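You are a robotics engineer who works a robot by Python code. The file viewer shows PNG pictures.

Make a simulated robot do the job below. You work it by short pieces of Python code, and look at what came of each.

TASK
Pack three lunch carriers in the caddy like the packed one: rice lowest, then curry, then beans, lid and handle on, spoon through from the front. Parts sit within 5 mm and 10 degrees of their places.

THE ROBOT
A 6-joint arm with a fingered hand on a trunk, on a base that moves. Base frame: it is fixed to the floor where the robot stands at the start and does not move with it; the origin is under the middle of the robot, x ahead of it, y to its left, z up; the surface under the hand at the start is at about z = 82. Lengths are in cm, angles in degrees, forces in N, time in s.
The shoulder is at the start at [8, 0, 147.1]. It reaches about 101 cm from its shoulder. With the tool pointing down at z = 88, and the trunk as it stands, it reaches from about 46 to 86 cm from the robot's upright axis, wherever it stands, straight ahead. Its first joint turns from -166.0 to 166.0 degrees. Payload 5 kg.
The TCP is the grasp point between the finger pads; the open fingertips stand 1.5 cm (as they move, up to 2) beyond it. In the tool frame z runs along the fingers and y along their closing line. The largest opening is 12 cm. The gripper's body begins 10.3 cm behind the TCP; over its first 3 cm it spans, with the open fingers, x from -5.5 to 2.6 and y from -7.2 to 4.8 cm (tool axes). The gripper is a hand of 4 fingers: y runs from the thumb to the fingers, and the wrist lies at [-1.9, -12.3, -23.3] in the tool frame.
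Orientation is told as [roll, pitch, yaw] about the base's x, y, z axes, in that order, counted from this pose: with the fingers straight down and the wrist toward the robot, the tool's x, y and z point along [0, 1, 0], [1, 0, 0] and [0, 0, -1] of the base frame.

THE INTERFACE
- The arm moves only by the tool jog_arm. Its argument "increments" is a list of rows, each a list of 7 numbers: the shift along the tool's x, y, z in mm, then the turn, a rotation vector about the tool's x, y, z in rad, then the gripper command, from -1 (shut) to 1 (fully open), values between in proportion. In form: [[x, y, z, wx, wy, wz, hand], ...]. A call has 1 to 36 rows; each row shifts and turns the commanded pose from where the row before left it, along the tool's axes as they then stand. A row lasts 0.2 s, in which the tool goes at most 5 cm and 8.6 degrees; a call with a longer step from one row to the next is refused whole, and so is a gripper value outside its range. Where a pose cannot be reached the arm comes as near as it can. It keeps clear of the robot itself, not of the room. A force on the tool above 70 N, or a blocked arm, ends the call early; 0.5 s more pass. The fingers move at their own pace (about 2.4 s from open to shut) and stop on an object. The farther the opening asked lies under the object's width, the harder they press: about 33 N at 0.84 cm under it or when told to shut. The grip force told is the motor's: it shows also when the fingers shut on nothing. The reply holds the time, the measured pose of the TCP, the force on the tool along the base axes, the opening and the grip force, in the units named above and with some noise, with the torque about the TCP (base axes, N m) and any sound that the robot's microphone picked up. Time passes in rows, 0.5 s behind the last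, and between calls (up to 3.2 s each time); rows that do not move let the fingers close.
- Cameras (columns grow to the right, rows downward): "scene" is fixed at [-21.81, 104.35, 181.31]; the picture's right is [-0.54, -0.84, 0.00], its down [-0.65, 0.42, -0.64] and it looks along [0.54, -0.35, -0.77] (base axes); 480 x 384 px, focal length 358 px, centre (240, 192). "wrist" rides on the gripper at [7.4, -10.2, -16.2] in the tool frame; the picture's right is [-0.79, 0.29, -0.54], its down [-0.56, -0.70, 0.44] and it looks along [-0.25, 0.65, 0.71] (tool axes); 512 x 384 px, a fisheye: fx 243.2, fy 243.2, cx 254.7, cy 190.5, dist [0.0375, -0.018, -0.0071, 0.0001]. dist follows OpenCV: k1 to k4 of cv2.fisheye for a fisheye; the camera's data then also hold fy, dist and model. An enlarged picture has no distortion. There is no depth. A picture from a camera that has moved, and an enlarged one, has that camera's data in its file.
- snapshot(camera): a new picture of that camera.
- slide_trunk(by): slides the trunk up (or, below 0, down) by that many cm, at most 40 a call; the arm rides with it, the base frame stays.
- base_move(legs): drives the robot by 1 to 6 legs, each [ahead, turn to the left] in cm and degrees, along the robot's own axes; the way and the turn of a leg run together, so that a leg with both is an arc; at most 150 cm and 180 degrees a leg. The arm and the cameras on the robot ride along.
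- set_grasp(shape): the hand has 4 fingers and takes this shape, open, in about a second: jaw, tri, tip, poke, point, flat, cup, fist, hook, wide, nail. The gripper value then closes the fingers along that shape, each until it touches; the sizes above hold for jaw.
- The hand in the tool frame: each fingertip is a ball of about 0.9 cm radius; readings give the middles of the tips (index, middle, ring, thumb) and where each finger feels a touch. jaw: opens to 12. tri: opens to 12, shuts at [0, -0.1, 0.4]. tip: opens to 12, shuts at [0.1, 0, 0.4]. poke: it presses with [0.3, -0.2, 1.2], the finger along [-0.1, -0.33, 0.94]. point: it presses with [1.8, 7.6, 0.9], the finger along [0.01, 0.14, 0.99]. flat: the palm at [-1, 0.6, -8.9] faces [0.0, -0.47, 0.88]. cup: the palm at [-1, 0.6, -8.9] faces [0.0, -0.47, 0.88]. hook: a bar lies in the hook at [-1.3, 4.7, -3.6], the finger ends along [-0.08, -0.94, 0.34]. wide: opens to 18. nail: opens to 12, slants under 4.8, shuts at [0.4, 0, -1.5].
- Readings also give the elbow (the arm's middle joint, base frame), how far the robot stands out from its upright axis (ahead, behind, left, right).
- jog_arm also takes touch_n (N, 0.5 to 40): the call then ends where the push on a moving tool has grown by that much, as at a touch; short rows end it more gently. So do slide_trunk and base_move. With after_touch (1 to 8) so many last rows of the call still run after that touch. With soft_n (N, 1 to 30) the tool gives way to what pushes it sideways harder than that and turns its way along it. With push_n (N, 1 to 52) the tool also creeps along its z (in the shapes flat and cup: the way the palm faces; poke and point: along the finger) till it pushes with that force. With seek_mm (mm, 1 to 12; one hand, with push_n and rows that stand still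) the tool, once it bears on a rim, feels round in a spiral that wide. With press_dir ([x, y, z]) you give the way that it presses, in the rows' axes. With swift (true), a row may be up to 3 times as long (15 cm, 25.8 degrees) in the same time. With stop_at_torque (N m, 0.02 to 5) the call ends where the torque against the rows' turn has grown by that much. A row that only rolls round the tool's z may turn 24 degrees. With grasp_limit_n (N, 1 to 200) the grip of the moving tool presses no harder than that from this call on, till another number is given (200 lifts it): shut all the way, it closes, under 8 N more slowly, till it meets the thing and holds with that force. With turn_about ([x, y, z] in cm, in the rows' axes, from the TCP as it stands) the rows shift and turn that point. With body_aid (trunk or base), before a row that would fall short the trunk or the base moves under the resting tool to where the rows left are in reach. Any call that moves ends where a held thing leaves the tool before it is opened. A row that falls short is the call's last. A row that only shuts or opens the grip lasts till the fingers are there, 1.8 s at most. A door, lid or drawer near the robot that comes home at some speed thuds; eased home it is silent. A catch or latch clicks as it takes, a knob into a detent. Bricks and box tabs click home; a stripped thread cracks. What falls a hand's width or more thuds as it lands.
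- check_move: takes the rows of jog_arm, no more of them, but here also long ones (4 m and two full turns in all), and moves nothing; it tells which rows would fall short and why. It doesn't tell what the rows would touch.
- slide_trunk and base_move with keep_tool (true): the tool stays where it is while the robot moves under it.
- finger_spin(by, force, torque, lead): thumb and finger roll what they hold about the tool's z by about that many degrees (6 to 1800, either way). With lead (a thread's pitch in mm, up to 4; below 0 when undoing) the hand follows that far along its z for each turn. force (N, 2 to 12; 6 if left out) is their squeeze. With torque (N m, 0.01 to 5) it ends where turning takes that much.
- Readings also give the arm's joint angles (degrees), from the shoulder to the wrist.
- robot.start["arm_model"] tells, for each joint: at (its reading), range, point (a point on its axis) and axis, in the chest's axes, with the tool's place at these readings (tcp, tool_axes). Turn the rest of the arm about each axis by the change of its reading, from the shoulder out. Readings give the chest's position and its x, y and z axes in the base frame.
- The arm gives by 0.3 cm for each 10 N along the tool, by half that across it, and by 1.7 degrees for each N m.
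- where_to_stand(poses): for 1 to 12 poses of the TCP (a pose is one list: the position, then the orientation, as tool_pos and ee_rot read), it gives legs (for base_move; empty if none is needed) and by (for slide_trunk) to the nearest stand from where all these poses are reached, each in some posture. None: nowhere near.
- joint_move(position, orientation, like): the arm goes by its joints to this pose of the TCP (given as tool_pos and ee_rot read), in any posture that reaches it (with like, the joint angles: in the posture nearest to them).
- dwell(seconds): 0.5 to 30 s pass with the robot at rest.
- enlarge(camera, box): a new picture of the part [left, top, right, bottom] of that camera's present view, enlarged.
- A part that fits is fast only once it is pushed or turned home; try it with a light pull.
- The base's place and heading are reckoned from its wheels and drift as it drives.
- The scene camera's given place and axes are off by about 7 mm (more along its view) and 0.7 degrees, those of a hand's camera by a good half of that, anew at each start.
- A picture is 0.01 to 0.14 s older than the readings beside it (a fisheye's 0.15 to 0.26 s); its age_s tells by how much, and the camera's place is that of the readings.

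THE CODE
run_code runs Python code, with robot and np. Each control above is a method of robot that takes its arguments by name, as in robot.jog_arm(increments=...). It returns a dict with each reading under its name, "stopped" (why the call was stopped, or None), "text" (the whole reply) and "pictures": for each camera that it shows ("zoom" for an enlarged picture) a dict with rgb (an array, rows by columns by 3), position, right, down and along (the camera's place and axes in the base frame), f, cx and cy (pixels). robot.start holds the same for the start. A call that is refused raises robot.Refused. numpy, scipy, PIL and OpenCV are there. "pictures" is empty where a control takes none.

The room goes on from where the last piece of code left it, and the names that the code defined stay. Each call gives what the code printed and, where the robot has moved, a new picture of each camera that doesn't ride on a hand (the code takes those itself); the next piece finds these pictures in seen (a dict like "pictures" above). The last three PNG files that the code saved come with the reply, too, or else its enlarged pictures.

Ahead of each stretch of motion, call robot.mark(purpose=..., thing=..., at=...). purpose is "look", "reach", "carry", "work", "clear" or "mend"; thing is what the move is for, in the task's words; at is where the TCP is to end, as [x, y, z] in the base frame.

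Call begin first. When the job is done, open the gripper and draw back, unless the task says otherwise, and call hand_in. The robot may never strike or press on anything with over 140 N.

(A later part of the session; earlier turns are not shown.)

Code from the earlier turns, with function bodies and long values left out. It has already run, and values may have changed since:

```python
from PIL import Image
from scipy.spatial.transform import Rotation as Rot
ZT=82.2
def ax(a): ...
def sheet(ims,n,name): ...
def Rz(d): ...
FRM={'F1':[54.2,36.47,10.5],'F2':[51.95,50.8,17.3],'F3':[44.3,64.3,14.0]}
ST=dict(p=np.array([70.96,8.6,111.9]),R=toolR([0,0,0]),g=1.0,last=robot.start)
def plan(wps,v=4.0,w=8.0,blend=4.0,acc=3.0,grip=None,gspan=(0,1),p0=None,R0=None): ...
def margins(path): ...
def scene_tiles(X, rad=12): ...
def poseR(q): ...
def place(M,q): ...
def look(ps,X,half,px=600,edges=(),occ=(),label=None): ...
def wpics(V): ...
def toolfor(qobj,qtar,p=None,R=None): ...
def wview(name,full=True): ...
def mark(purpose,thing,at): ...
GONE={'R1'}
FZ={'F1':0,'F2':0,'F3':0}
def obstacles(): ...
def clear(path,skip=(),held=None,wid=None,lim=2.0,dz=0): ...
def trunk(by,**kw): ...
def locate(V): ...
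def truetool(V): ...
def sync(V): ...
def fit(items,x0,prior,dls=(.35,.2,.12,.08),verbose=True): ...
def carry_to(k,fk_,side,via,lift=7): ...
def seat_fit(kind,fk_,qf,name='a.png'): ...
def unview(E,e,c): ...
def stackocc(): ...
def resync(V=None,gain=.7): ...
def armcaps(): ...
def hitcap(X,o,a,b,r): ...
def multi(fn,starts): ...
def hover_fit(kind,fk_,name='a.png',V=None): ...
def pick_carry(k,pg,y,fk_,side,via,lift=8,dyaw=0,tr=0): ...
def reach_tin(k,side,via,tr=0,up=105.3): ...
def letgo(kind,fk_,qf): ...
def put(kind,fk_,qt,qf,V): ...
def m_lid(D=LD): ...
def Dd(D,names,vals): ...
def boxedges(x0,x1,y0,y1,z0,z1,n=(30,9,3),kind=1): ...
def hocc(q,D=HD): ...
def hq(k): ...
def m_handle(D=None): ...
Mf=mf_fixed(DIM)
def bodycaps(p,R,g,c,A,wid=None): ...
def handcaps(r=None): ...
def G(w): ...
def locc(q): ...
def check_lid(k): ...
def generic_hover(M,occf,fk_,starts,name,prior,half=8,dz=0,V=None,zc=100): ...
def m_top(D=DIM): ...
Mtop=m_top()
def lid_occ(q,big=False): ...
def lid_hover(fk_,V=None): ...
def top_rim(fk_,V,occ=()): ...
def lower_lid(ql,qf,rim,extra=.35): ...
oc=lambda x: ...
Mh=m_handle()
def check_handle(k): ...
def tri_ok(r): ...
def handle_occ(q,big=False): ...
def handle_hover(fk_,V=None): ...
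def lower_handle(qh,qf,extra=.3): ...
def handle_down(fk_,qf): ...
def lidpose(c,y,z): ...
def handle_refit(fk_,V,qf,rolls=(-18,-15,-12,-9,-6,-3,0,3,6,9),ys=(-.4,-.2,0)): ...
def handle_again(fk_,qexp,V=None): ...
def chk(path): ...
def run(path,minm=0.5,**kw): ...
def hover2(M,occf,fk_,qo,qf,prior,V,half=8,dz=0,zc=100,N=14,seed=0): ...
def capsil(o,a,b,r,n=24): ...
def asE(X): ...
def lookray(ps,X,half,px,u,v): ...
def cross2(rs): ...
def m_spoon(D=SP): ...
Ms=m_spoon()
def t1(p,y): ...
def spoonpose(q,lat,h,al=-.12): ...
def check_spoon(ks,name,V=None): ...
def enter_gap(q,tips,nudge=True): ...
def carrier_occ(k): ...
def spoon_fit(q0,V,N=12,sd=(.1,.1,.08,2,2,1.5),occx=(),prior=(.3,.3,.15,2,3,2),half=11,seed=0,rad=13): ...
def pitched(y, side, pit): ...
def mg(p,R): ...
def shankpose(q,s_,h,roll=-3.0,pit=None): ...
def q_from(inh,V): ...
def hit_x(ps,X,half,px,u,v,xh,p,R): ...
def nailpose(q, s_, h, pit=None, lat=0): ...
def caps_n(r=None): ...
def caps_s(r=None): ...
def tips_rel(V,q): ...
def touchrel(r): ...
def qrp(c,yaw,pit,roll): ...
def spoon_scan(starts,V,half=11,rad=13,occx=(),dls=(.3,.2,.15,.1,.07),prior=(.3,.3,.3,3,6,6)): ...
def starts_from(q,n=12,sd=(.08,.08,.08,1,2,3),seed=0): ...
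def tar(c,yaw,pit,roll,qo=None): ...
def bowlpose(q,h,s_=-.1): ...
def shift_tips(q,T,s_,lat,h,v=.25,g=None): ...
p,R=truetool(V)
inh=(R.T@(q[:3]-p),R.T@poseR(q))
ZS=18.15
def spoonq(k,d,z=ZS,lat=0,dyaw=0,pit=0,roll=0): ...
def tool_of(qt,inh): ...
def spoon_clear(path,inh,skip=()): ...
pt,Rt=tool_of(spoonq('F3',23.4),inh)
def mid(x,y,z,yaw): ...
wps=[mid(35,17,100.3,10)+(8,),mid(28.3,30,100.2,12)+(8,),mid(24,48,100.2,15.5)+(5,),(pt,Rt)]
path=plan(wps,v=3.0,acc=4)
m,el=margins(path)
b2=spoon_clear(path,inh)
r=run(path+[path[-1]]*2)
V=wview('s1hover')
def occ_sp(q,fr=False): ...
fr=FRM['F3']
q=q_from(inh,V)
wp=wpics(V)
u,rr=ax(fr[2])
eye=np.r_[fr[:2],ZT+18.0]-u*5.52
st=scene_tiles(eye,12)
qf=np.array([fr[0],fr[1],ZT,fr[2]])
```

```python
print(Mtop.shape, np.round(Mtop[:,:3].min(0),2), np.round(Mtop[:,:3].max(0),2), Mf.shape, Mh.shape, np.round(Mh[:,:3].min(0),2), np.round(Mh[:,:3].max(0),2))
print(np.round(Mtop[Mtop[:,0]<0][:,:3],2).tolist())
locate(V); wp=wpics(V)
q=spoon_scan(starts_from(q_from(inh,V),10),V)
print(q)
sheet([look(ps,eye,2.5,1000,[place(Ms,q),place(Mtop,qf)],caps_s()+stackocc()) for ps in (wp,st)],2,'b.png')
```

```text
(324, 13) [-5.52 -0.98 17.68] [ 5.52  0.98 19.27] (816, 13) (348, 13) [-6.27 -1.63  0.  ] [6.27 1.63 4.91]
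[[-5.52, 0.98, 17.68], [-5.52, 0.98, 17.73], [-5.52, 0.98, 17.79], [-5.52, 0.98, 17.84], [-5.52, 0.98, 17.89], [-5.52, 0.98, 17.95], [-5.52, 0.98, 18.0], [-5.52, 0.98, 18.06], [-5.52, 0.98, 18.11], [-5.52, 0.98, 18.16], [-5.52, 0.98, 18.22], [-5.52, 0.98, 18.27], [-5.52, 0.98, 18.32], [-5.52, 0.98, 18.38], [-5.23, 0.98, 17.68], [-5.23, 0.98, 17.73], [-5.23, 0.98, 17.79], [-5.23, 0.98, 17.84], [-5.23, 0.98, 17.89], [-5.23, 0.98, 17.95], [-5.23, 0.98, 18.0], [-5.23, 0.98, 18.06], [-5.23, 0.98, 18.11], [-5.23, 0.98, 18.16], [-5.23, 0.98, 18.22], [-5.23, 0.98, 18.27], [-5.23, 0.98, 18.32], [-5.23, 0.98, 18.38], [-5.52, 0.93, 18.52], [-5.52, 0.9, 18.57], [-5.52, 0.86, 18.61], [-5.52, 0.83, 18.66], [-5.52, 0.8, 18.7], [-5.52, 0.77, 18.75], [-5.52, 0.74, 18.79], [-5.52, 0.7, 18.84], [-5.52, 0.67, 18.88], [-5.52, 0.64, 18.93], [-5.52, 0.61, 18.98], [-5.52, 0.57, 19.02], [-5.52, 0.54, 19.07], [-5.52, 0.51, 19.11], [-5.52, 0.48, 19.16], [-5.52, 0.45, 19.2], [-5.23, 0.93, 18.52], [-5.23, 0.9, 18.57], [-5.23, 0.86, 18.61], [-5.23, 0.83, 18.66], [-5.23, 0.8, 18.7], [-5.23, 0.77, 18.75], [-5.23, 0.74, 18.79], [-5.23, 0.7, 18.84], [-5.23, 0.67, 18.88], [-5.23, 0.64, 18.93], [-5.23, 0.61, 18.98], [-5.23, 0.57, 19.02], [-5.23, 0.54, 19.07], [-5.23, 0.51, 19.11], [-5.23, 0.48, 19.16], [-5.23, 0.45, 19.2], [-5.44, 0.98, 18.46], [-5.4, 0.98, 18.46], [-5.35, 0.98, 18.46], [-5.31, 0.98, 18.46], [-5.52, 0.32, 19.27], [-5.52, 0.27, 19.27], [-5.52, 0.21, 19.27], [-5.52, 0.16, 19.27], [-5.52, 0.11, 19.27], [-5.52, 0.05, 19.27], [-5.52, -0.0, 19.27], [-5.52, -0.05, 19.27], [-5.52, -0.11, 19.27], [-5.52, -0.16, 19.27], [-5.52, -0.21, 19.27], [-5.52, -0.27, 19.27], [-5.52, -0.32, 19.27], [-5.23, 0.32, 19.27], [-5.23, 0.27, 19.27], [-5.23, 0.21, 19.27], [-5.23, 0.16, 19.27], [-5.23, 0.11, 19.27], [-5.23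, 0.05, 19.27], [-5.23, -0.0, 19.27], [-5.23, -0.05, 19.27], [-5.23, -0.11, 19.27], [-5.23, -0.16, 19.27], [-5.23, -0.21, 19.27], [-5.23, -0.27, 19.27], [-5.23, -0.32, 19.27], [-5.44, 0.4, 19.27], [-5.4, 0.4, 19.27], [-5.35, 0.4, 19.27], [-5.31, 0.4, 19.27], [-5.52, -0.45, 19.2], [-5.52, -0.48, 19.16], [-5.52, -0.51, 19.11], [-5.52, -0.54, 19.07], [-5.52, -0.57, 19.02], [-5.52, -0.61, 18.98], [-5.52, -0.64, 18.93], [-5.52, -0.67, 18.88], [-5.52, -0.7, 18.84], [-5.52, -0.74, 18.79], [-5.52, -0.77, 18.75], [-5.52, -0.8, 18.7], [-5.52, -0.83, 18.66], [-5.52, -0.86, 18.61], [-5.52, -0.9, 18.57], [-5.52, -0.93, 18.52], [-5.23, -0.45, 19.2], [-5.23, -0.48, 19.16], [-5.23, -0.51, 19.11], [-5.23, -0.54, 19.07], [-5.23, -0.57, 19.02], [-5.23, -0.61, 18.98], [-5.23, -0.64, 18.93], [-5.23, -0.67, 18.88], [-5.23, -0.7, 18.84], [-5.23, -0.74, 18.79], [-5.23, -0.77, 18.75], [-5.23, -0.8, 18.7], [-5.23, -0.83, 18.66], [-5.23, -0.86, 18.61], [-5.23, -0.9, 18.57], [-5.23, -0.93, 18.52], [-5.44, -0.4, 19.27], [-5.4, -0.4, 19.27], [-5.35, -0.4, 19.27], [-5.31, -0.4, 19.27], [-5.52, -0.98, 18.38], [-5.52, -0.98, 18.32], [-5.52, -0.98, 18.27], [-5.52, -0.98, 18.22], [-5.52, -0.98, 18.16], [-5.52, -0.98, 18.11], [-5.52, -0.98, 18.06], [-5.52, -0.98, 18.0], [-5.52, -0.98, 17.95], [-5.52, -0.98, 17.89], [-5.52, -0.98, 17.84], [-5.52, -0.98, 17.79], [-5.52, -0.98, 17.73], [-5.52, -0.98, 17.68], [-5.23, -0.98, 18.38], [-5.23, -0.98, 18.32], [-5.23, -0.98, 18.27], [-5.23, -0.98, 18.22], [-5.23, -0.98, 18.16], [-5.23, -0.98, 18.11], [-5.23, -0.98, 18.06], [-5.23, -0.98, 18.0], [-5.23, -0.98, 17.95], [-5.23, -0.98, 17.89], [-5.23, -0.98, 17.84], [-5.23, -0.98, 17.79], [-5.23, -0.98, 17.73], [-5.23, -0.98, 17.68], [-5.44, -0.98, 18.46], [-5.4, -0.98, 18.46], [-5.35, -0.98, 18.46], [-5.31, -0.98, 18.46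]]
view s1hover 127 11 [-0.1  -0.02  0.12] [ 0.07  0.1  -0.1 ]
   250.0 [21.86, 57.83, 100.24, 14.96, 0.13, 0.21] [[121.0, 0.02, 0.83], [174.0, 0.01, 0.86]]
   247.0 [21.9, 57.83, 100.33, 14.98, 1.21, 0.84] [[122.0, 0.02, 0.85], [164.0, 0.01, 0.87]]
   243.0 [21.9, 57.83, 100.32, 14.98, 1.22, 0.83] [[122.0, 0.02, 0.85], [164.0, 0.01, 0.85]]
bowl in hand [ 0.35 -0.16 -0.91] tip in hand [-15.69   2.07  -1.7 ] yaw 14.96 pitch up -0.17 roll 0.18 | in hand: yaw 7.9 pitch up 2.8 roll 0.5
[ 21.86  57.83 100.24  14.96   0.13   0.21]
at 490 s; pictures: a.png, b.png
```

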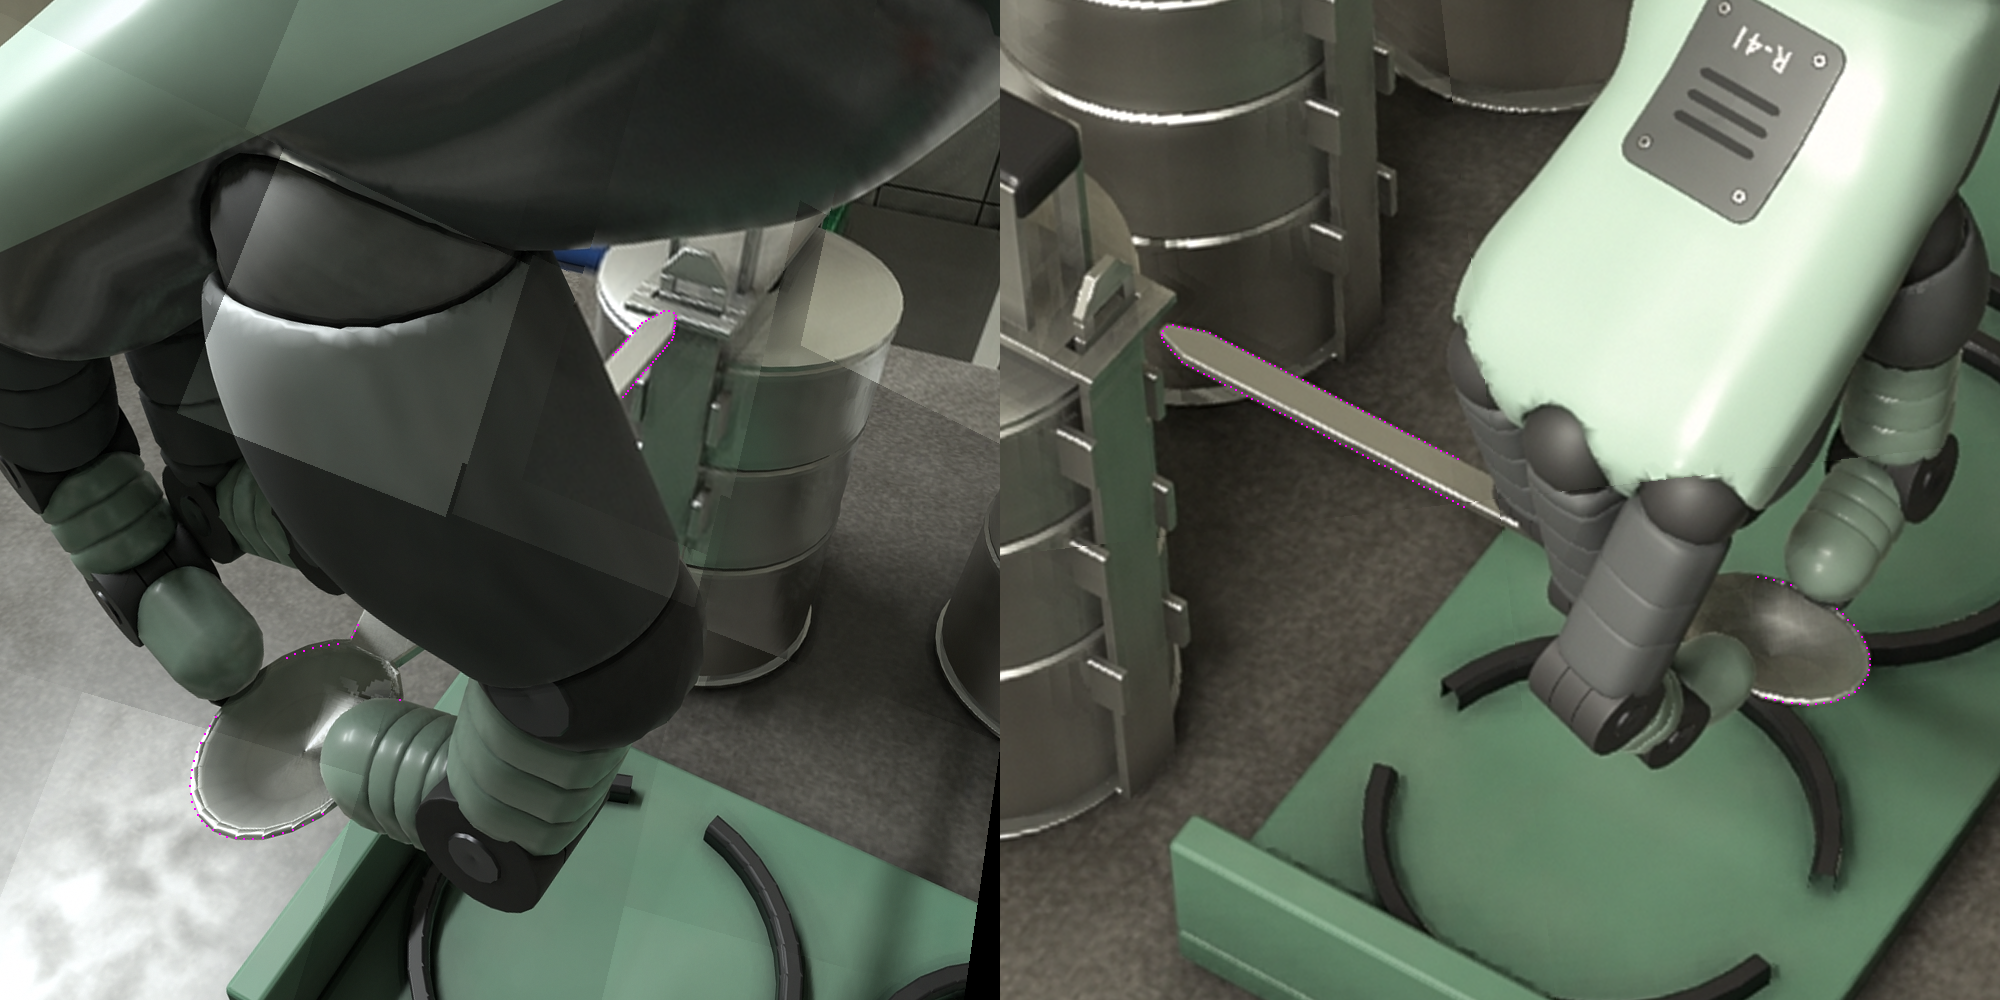

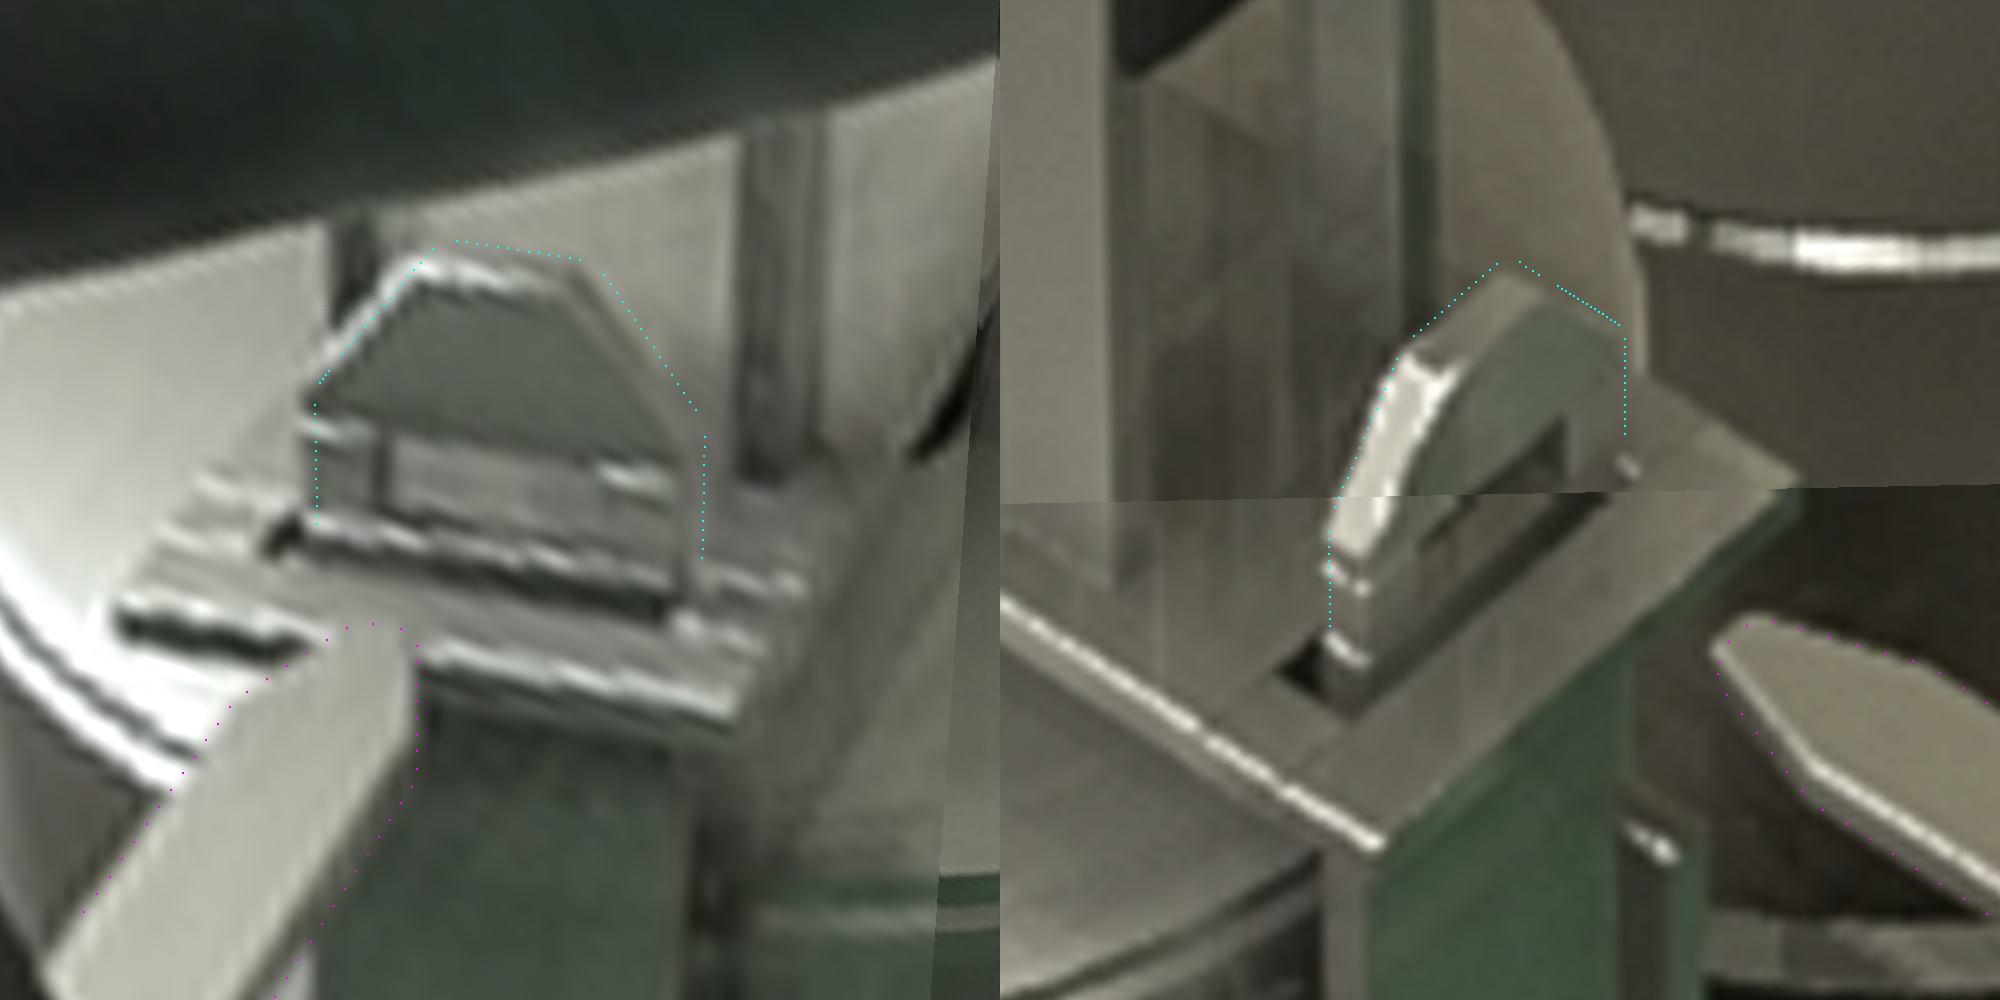

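```python
Mfront=Mtop[Mtop[:,0]<0]; Mback=Mtop[Mtop[:,0]>0]
Mfr=np.vstack([Mfront,Mf[(Mf[:,0]<-5)&(Mf[:,2]>11)&(Mf[:,2]<16.8)]])
def eye_fit(V,k,q=None,N=10):
    fr=FRM[k]; u,rr=ax(fr[2]); eye=np.r_[fr[:2],ZT+FZ[k]+18.0]-u*5.52; wp=wpics(V); st=scene_tiles(eye,6); caps=caps_s(); oc=caps+stackocc()
    if q is not None: oc=oc+[(q[:3],q[:3]+poseR(q)@[16,0,-.12],.55)]
    fn=lambda x:place(Mfr,np.r_[x,fr[2]]); its=[(wp,fn,lambda x:oc,1),(st,fn,lambda x:oc+armcaps(),1)]; x0=np.r_[fr[:2],ZT+FZ[k]]; rng=np.random.default_rng(0)
    x=multi(lambda x:fit(its,x,[.1,.15,.15],dls=(.13,.1,.07),verbose=False),[x0]+[x0+rng.normal(size=3)*.05 for _ in range(N)])
    qf=np.r_[x,fr[2]]; print('eye shift (along,left,up)',(x-x0)@Rz(fr[2]))
    sheet([look(ps,eye,2.5,900,([place(Ms,q)] if q is not None else [])+[place(Mfr,qf)],caps+stackocc()) for ps in (wp,st)],2,'b.png'); return qf
def sp_rel(q,qf):
    Rf=Rz(qf[3]); Rs=poseR(q); b=(q[:3]-qf[:3])@Rf; t=(q[:3]+Rs@[16.22,0,0]-qf[:3])@Rf; d=(t-b)/(t-b)[0]
    print('bowl',b,'tip',t,'| line at front eye',b+d*(-5.4-b[0]),'at far eye',b+d*(5.4-b[0])); return b,t
qf=eye_fit(V,'F3',q); sp_rel(q,qf)
```

```text
175.0 [44.36, 63.93, 82.02] [[103.0, 0.01, 0.76], [106.0, 0.01, 0.92]]
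   170.0 [44.37, 63.92, 81.98] [[105.0, 0.02, 0.69], [106.0, 0.01, 0.92]]
   169.0 [44.37, 63.92, 81.97] [[104.0, 0.02, 0.68], [108.0, 0.01, 0.91]]
eye shift (along,left,up) [-0.02  0.07 -0.01]
bowl [-23.3    0.13  18.23] tip [-7.09 -0.02 18.18] | line at front eye [-5.4  -0.04 18.17] at far eye [ 5.4  -0.14 18.14]
at 490 s; pictures: b.png
```

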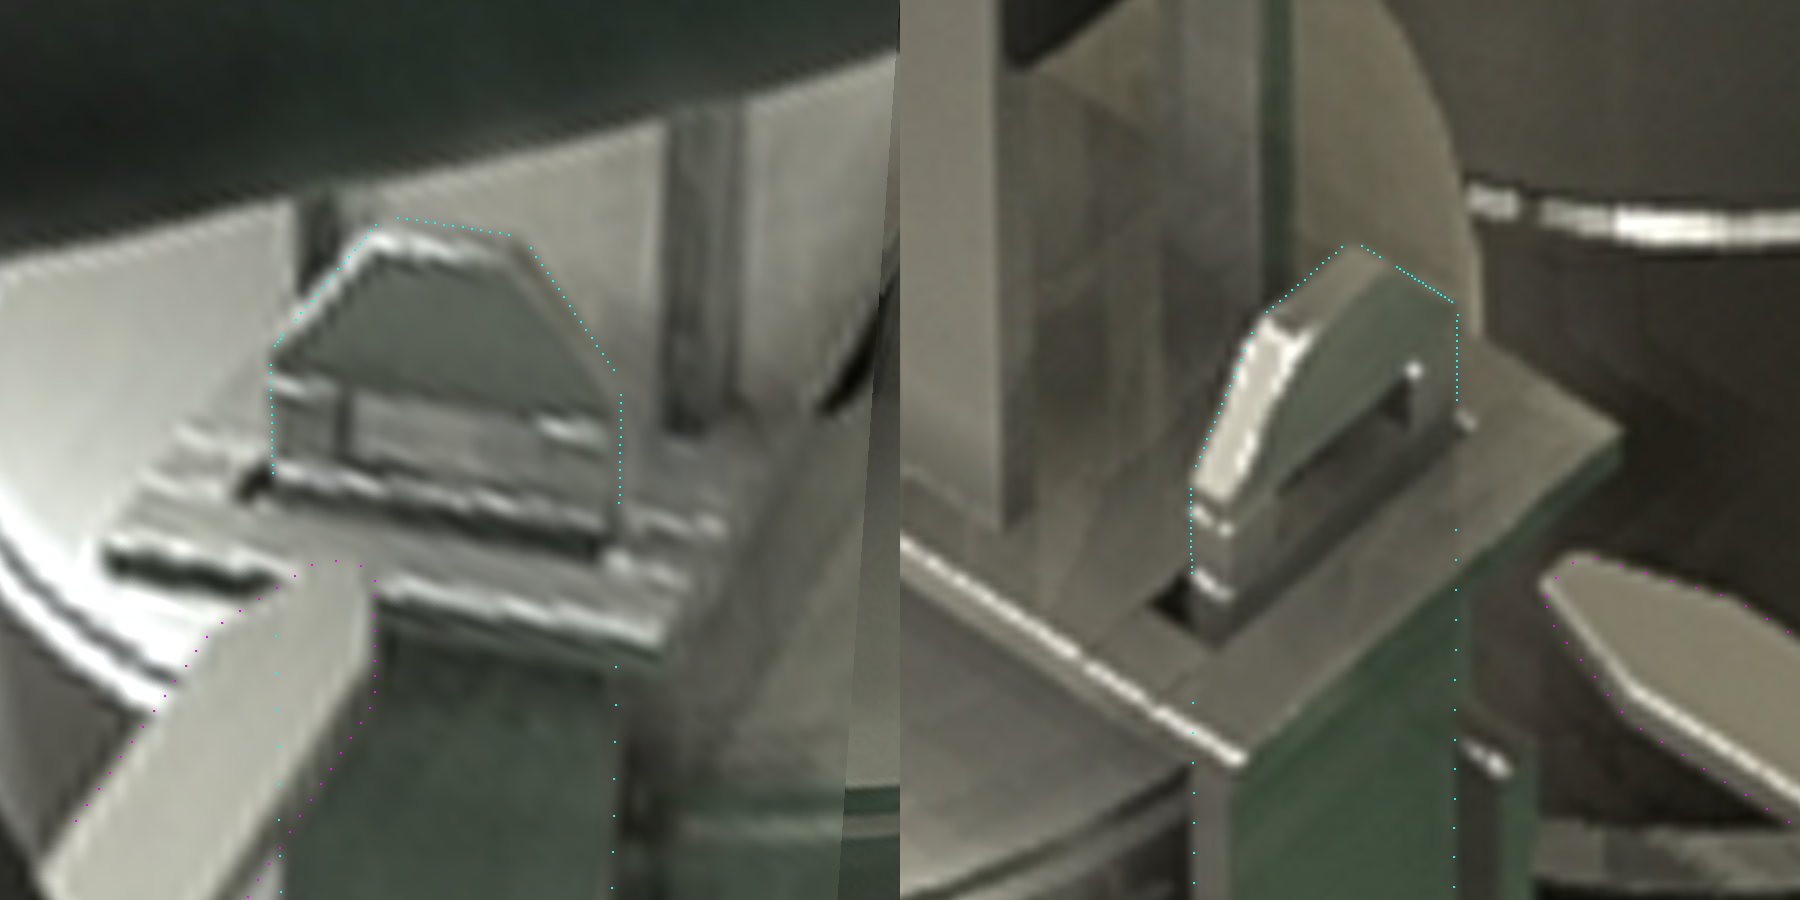

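```python
def rel_q(qf,d,z=18.12,lat=0,dyaw=0,pit=0,roll=0):
    u,rr=ax(qf[3]); return qrp(qf[:3]+[0,0,z]-u*d-rr*lat,qf[3]+dyaw,pit,roll)
def feed(q,qf,ds,z=18.12,lat=0,nb=3,pit=0,**kw):
    # command-frame path that takes the measured spoon q to the line; correction blended over nb rows
    Rf=Rz(qf[3]); b=(q[:3]-qf[:3])@Rf; u,rr=ax(qf[3]); path=[]; p0,R0=ST['p'].copy(),ST['R'].copy()
    for i,d in enumerate(ds):
        p1,R1=toolfor(q,rel_q(qf,d,z,lat,pit=pit),p0,R0); pn=p0+u*(-d-b[0]); f=min(1,(i+1)/nb)
        path.append((pn+(p1-pn)*f,Rot.from_rotvec(Rot.from_matrix(R1@R0.T).as_rotvec()*f).as_matrix()@R0,ST['g']))
    return path
p,R=truetool(V); inh=(R.T@(q[:3]-p),R.T@poseR(q))
ds=[23.0,22.6,22.2,21.95,21.75,21.55,21.35,21.1,20.8,20.5,20.3]
path=feed(q,qf,ds); path+=[path[-1]]*2
mark('work','spoon',path[-1][0]+ax(qf[3])[0]*11.05)
r=run(path,touch_n=2); touchrel(r)
V=wview('s1in'); locate(V)
q=spoon_scan(starts_from(q_from(inh,V),8),V,occx=carrier_occ('F3')); qf=eye_fit(V,'F3',q); sp_rel(q,qf)
```

```text
t 493.2 pos [25.25 58.56 99.32] rot [2.5, 0.9, 98.0] err [0.25 0.07 0.22] [-0.06 -0.15  0.08] F [-0.2, 0.0, 0.0] M [-0.06, -0.01, -0.01] w 2.04 gf 6.2 z_ch 155.85  
    {'mean force': [-0.17, 0.03, -0.27], 'touch': [[0.09, 1.4, -0.71], None, None, [0.26, -1.48, -0.83]]}
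tips [[0.32, 1.95, -1.42], [0.44, -2.11, -1.71]] touch rel [[-0.23, -0.55, 0.71], [-0.18, 0.63, 0.88]]
view s1in 142 11 [-0.06  0.05  0.07] [-0.06  0.06  0.01]
   155.0 [25.0, 58.61, 100.09, 15.09, -2.13, 0.2] [[52.0, 0.01, 0.92], [128.0, 0.01, 0.84]]
   155.0 [24.9, 58.61, 100.01, 15.31, -1.75, -0.6] [[60.0, 0.01, 0.83], [129.0, 0.01, 0.81]]
   153.0 [24.93, 58.57, 100.09, 15.98, -0.75, -0.56] [[57.0, 0.01, 0.93], [121.0, 0.02, 0.83]]
bowl in hand [ 0.23 -0.08 -0.9 ] tip in hand [-15.85   2.04  -1.43] yaw 15.07 pitch up -0.74 roll -2.00 | in hand: yaw 7.5 pitch up 1.9 roll -1.4
   161.0 [44.39, 63.91, 81.94] [[89.0, 0.02, 0.75], [102.0, 0.01, 0.92]]
   161.0 [44.39, 63.91, 81.95] [[91.0, 0.02, 0.77], [102.0, 0.01, 0.89]]
   160.0 [44.39, 63.91, 81.95] [[90.0, 0.02, 0.76], [102.0, 0.01, 0.9]]
eye shift (along,left,up) [ 0.01  0.04 -0.09]
bowl [-20.1    0.08  18.15] tip [-3.88 -0.04 17.94] | line at front eye [-5.4  -0.03 17.96] at far eye [ 5.4  -0.11 17.82]
at 493 s; pictures: scene, a.png, b.png
```

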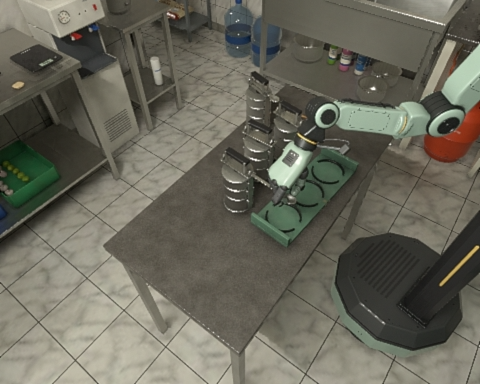

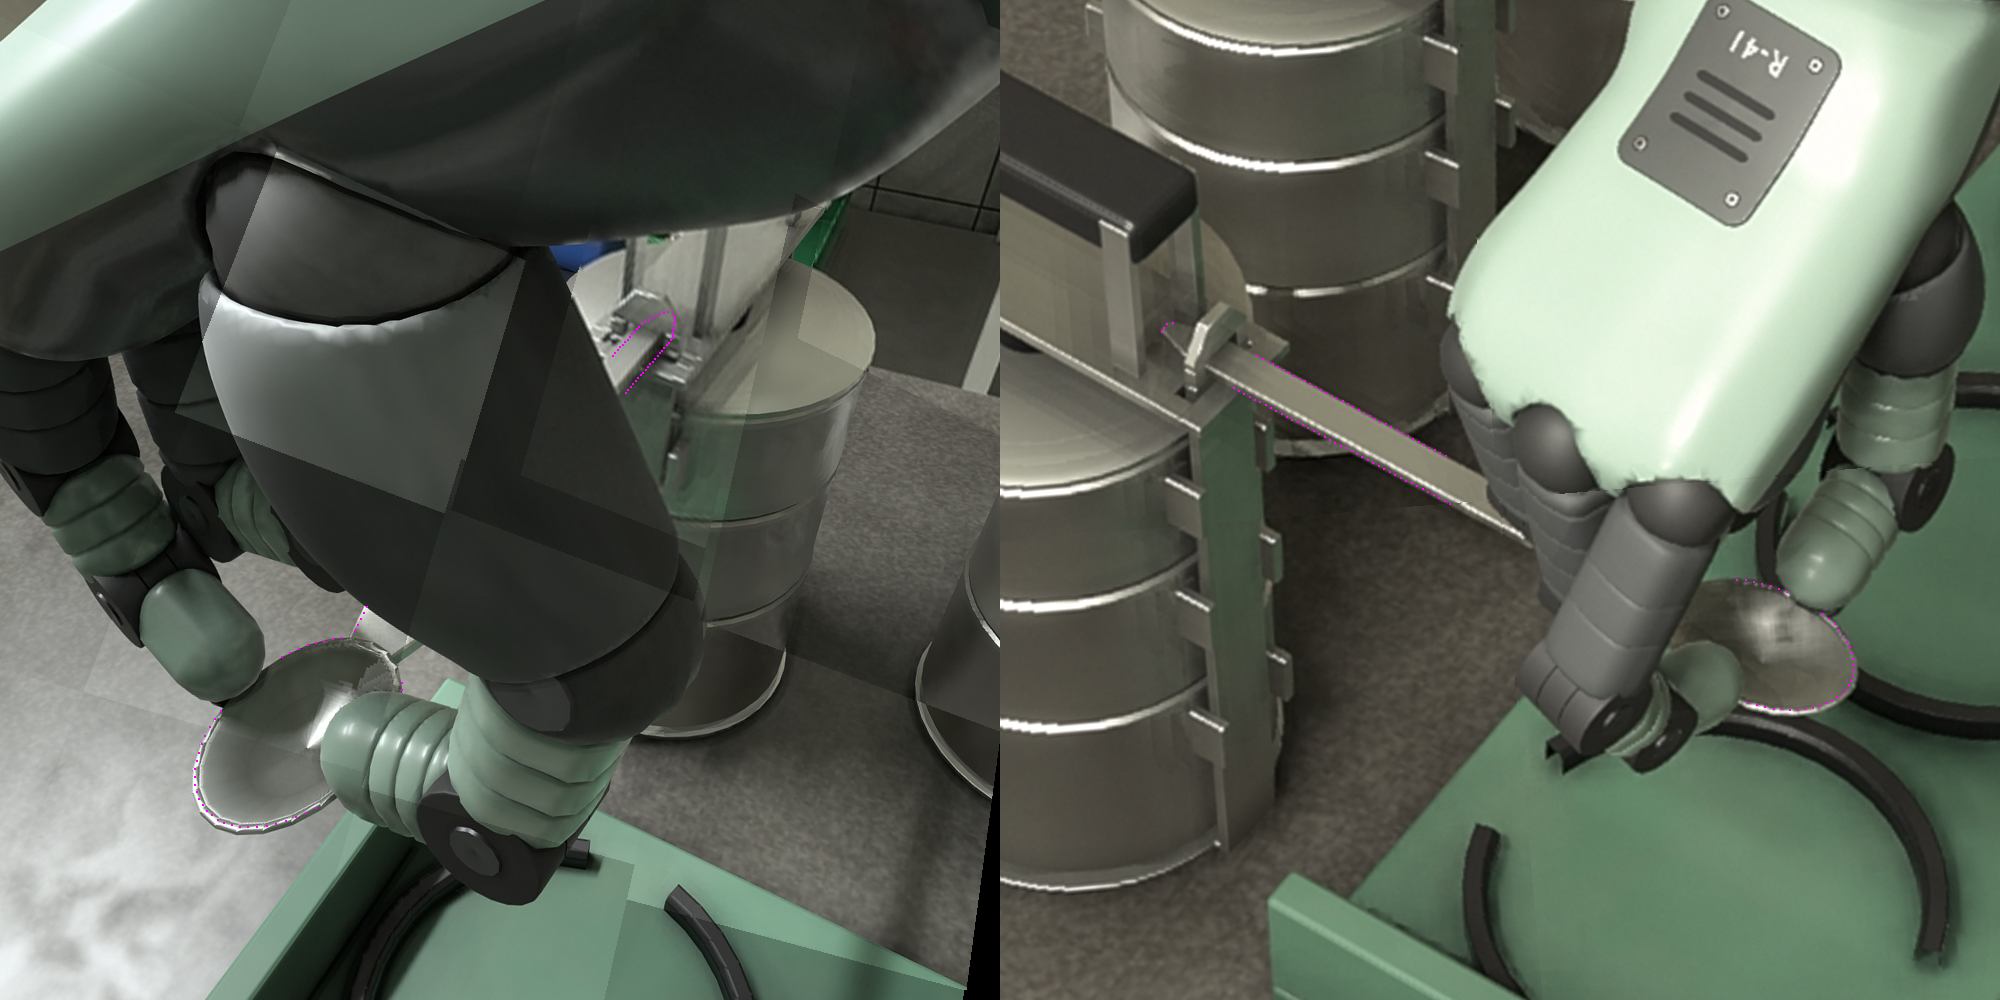

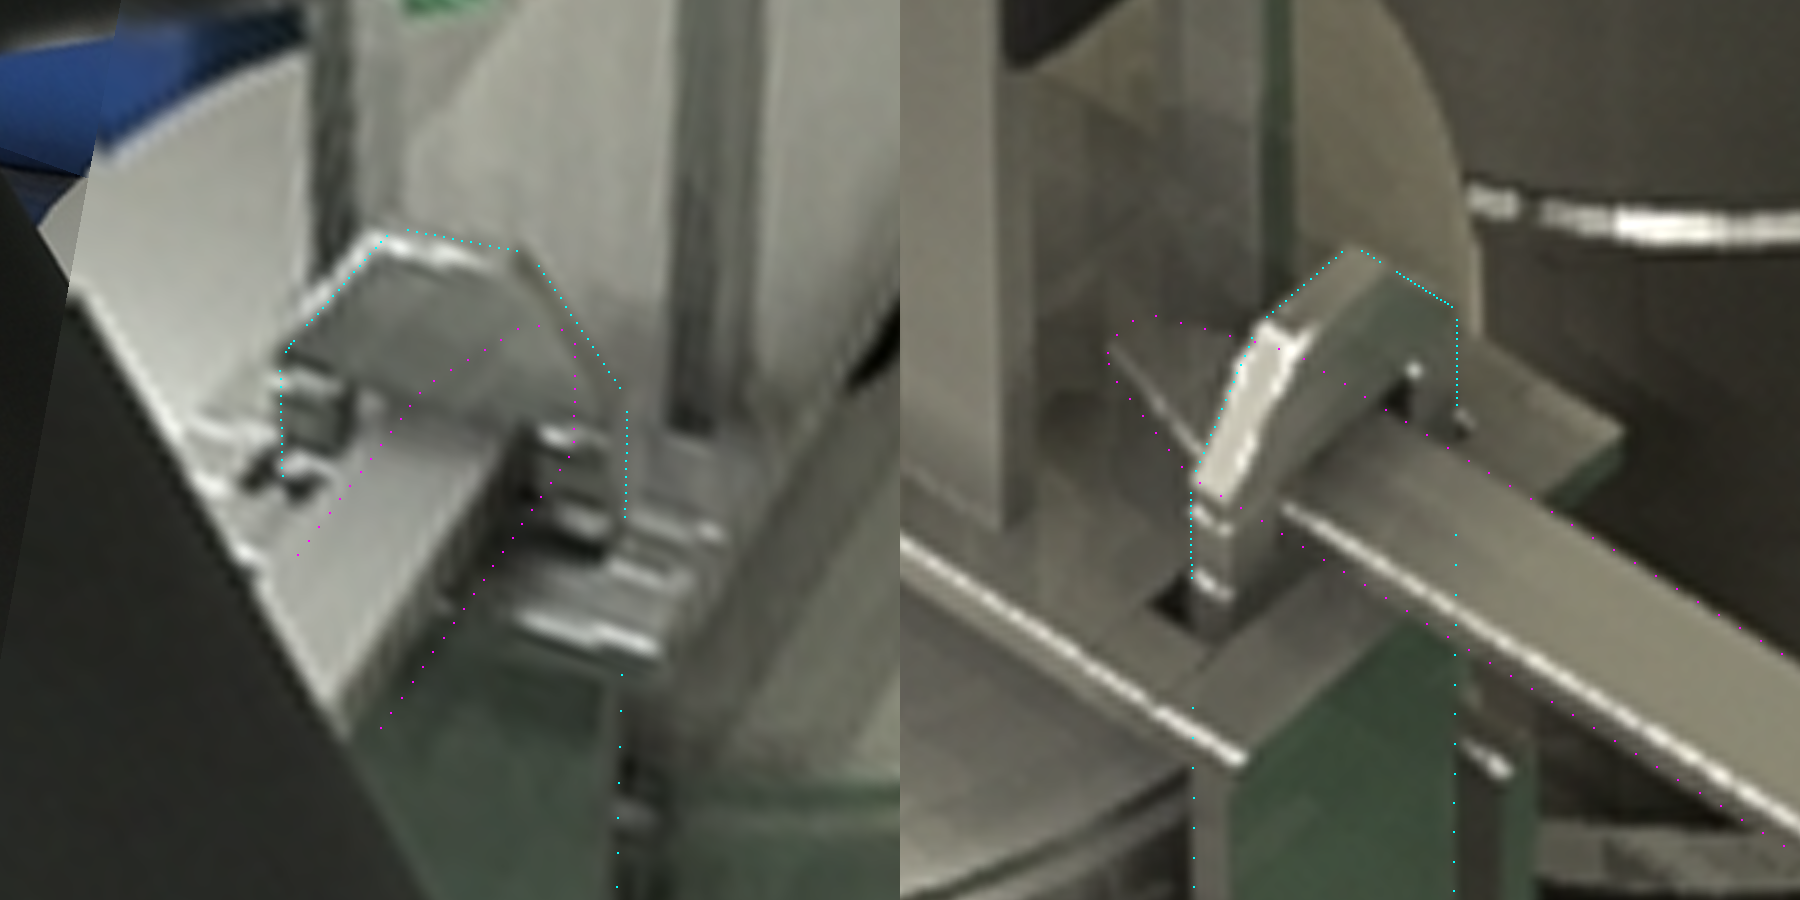

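```python
q=q_from(inh,V); sp_rel(q,qf)
u,rr=ax(qf[3]); p0=ST['p'].copy(); b=(q[:3]-qf[:3])@Rz(qf[3]); L=-11.55-b[0]; print(L)
path=plan([(p0+u*L,ST['R'])],v=.5,acc=2); path+=[path[-1]]*2
r=run(path,touch_n=2); touchrel(r)
V=wview('s1in2'); locate(V); q=q_from(inh,V); sp_rel(q,qf)
eye2=qf[:3]+[0,0,18]+u*5.3; st=scene_tiles(qf[:3]+[0,0,18],14); wp=wpics(V)
sheet([look(st,eye2,2.5,900,[place(Ms,q),place(Mtop,qf)]),look(st,eye2,2.5,900),look(st,qf[:3]+[0,0,19]-u*3,10,900),look(wp,qf[:3]+[0,0,19]-u*6,8,900)],2,'a.png')
```

```text
bowl [-20.23   0.01  18.17] tip [-4.01  0.01 18.22] | line at front eye [-5.4   0.01 18.21] at far eye [ 5.4   0.   18.25]
8.684693718471319
t 497.8 pos [33.61 60.8  99.22] rot [2.5, 0.9, 97.9] err [ 0.23 -0.02  0.12] [-0.06 -0.15 -0.02] F [-0.1, -0.8, 0.2] M [-0.02, 0.03, -0.02] w 2.04 gf 6.1 z_ch 155.85  
    {'mean force': [0.01, -0.47, -0.15], 'touch': [[0.11, 1.43, -0.67], None, None, [0.26, -1.47, -0.81]]}
tips [[0.32, 1.95, -1.42], [0.44, -2.11, -1.71]] touch rel [[-0.21, -0.52, 0.75], [-0.18, 0.64, 0.9]]
view s1in2 97 6 [-0.02 -0.09  0.1 ] [-0.05  0.    0.15]
bowl [-11.6    0.03  18.21] tip [ 4.62  0.02 18.26] | line at front eye [-5.4   0.02 18.23] at far eye [ 5.4   0.02 18.26]
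at 498 s; pictures: scene, a.png
```

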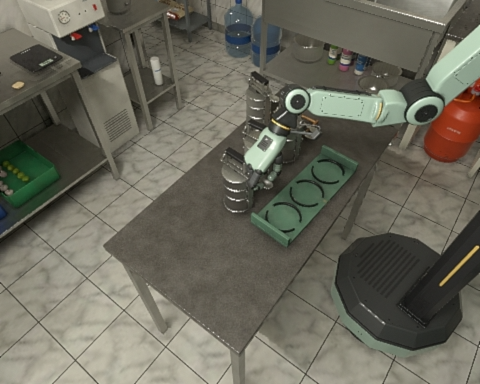

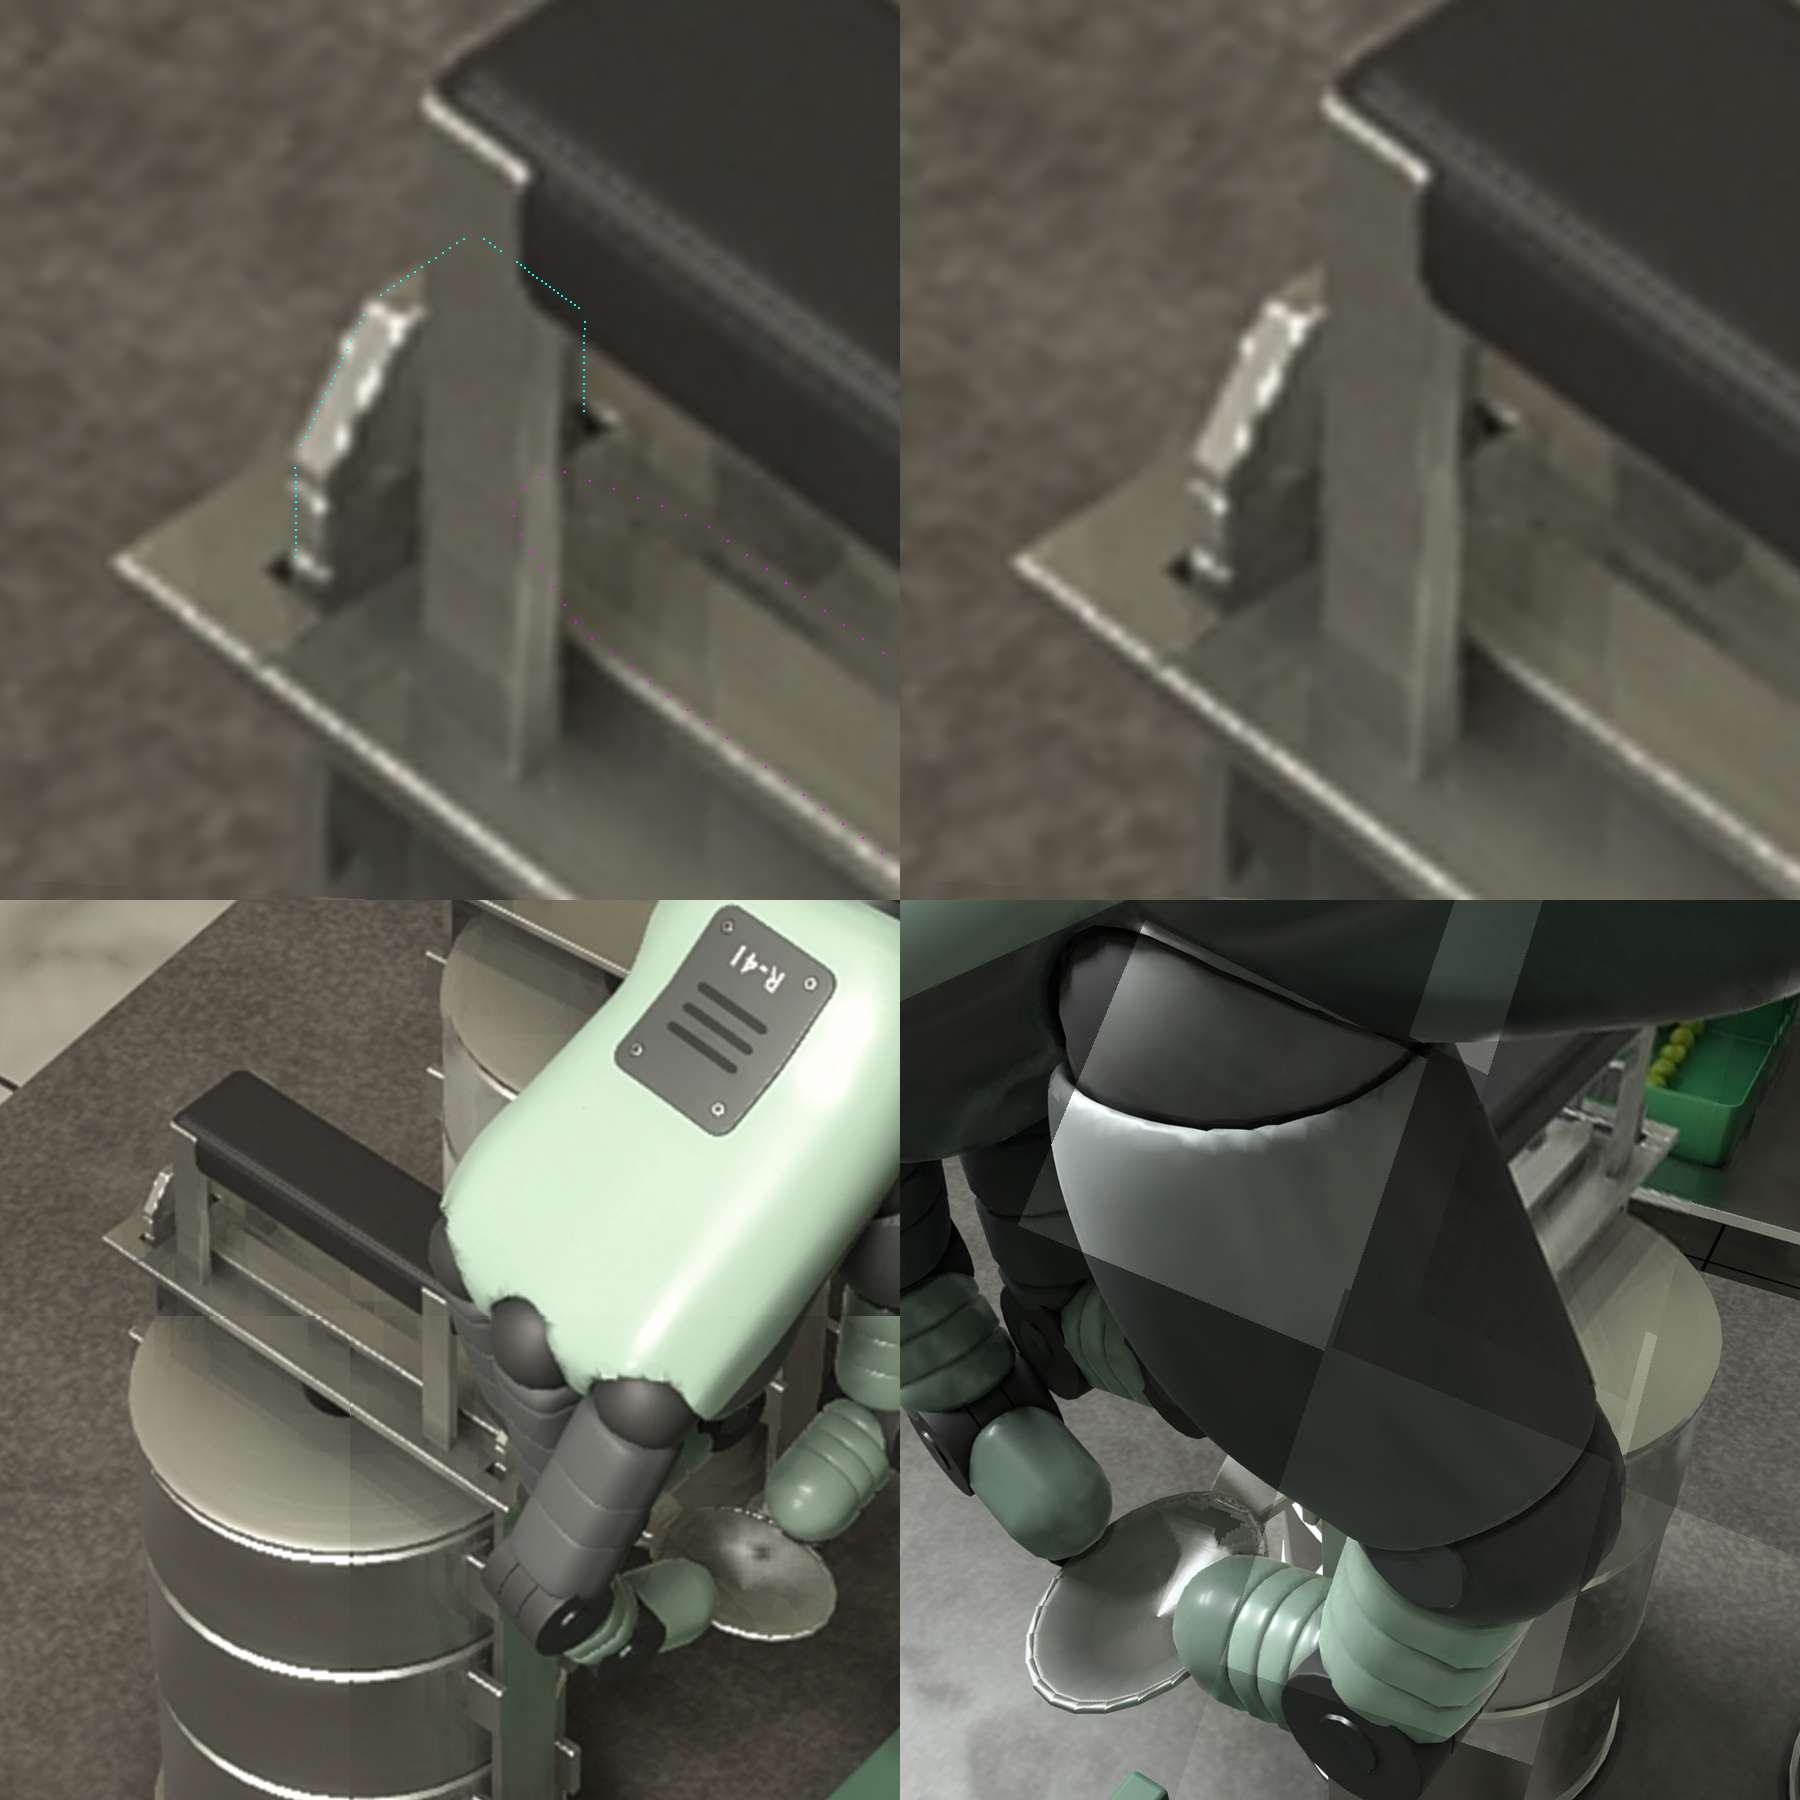

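```python
ims=[]
for ps in (wp,st):
    ims+=[look(ps,eye2-u*1,2.5,900,[place(Ms,q),place(Mtop,qf)]),look(ps,eye2-u*1,2.5,900)]
sheet(ims,2,'a.png')
```

```text
at 498 s; pictures: a.png
```

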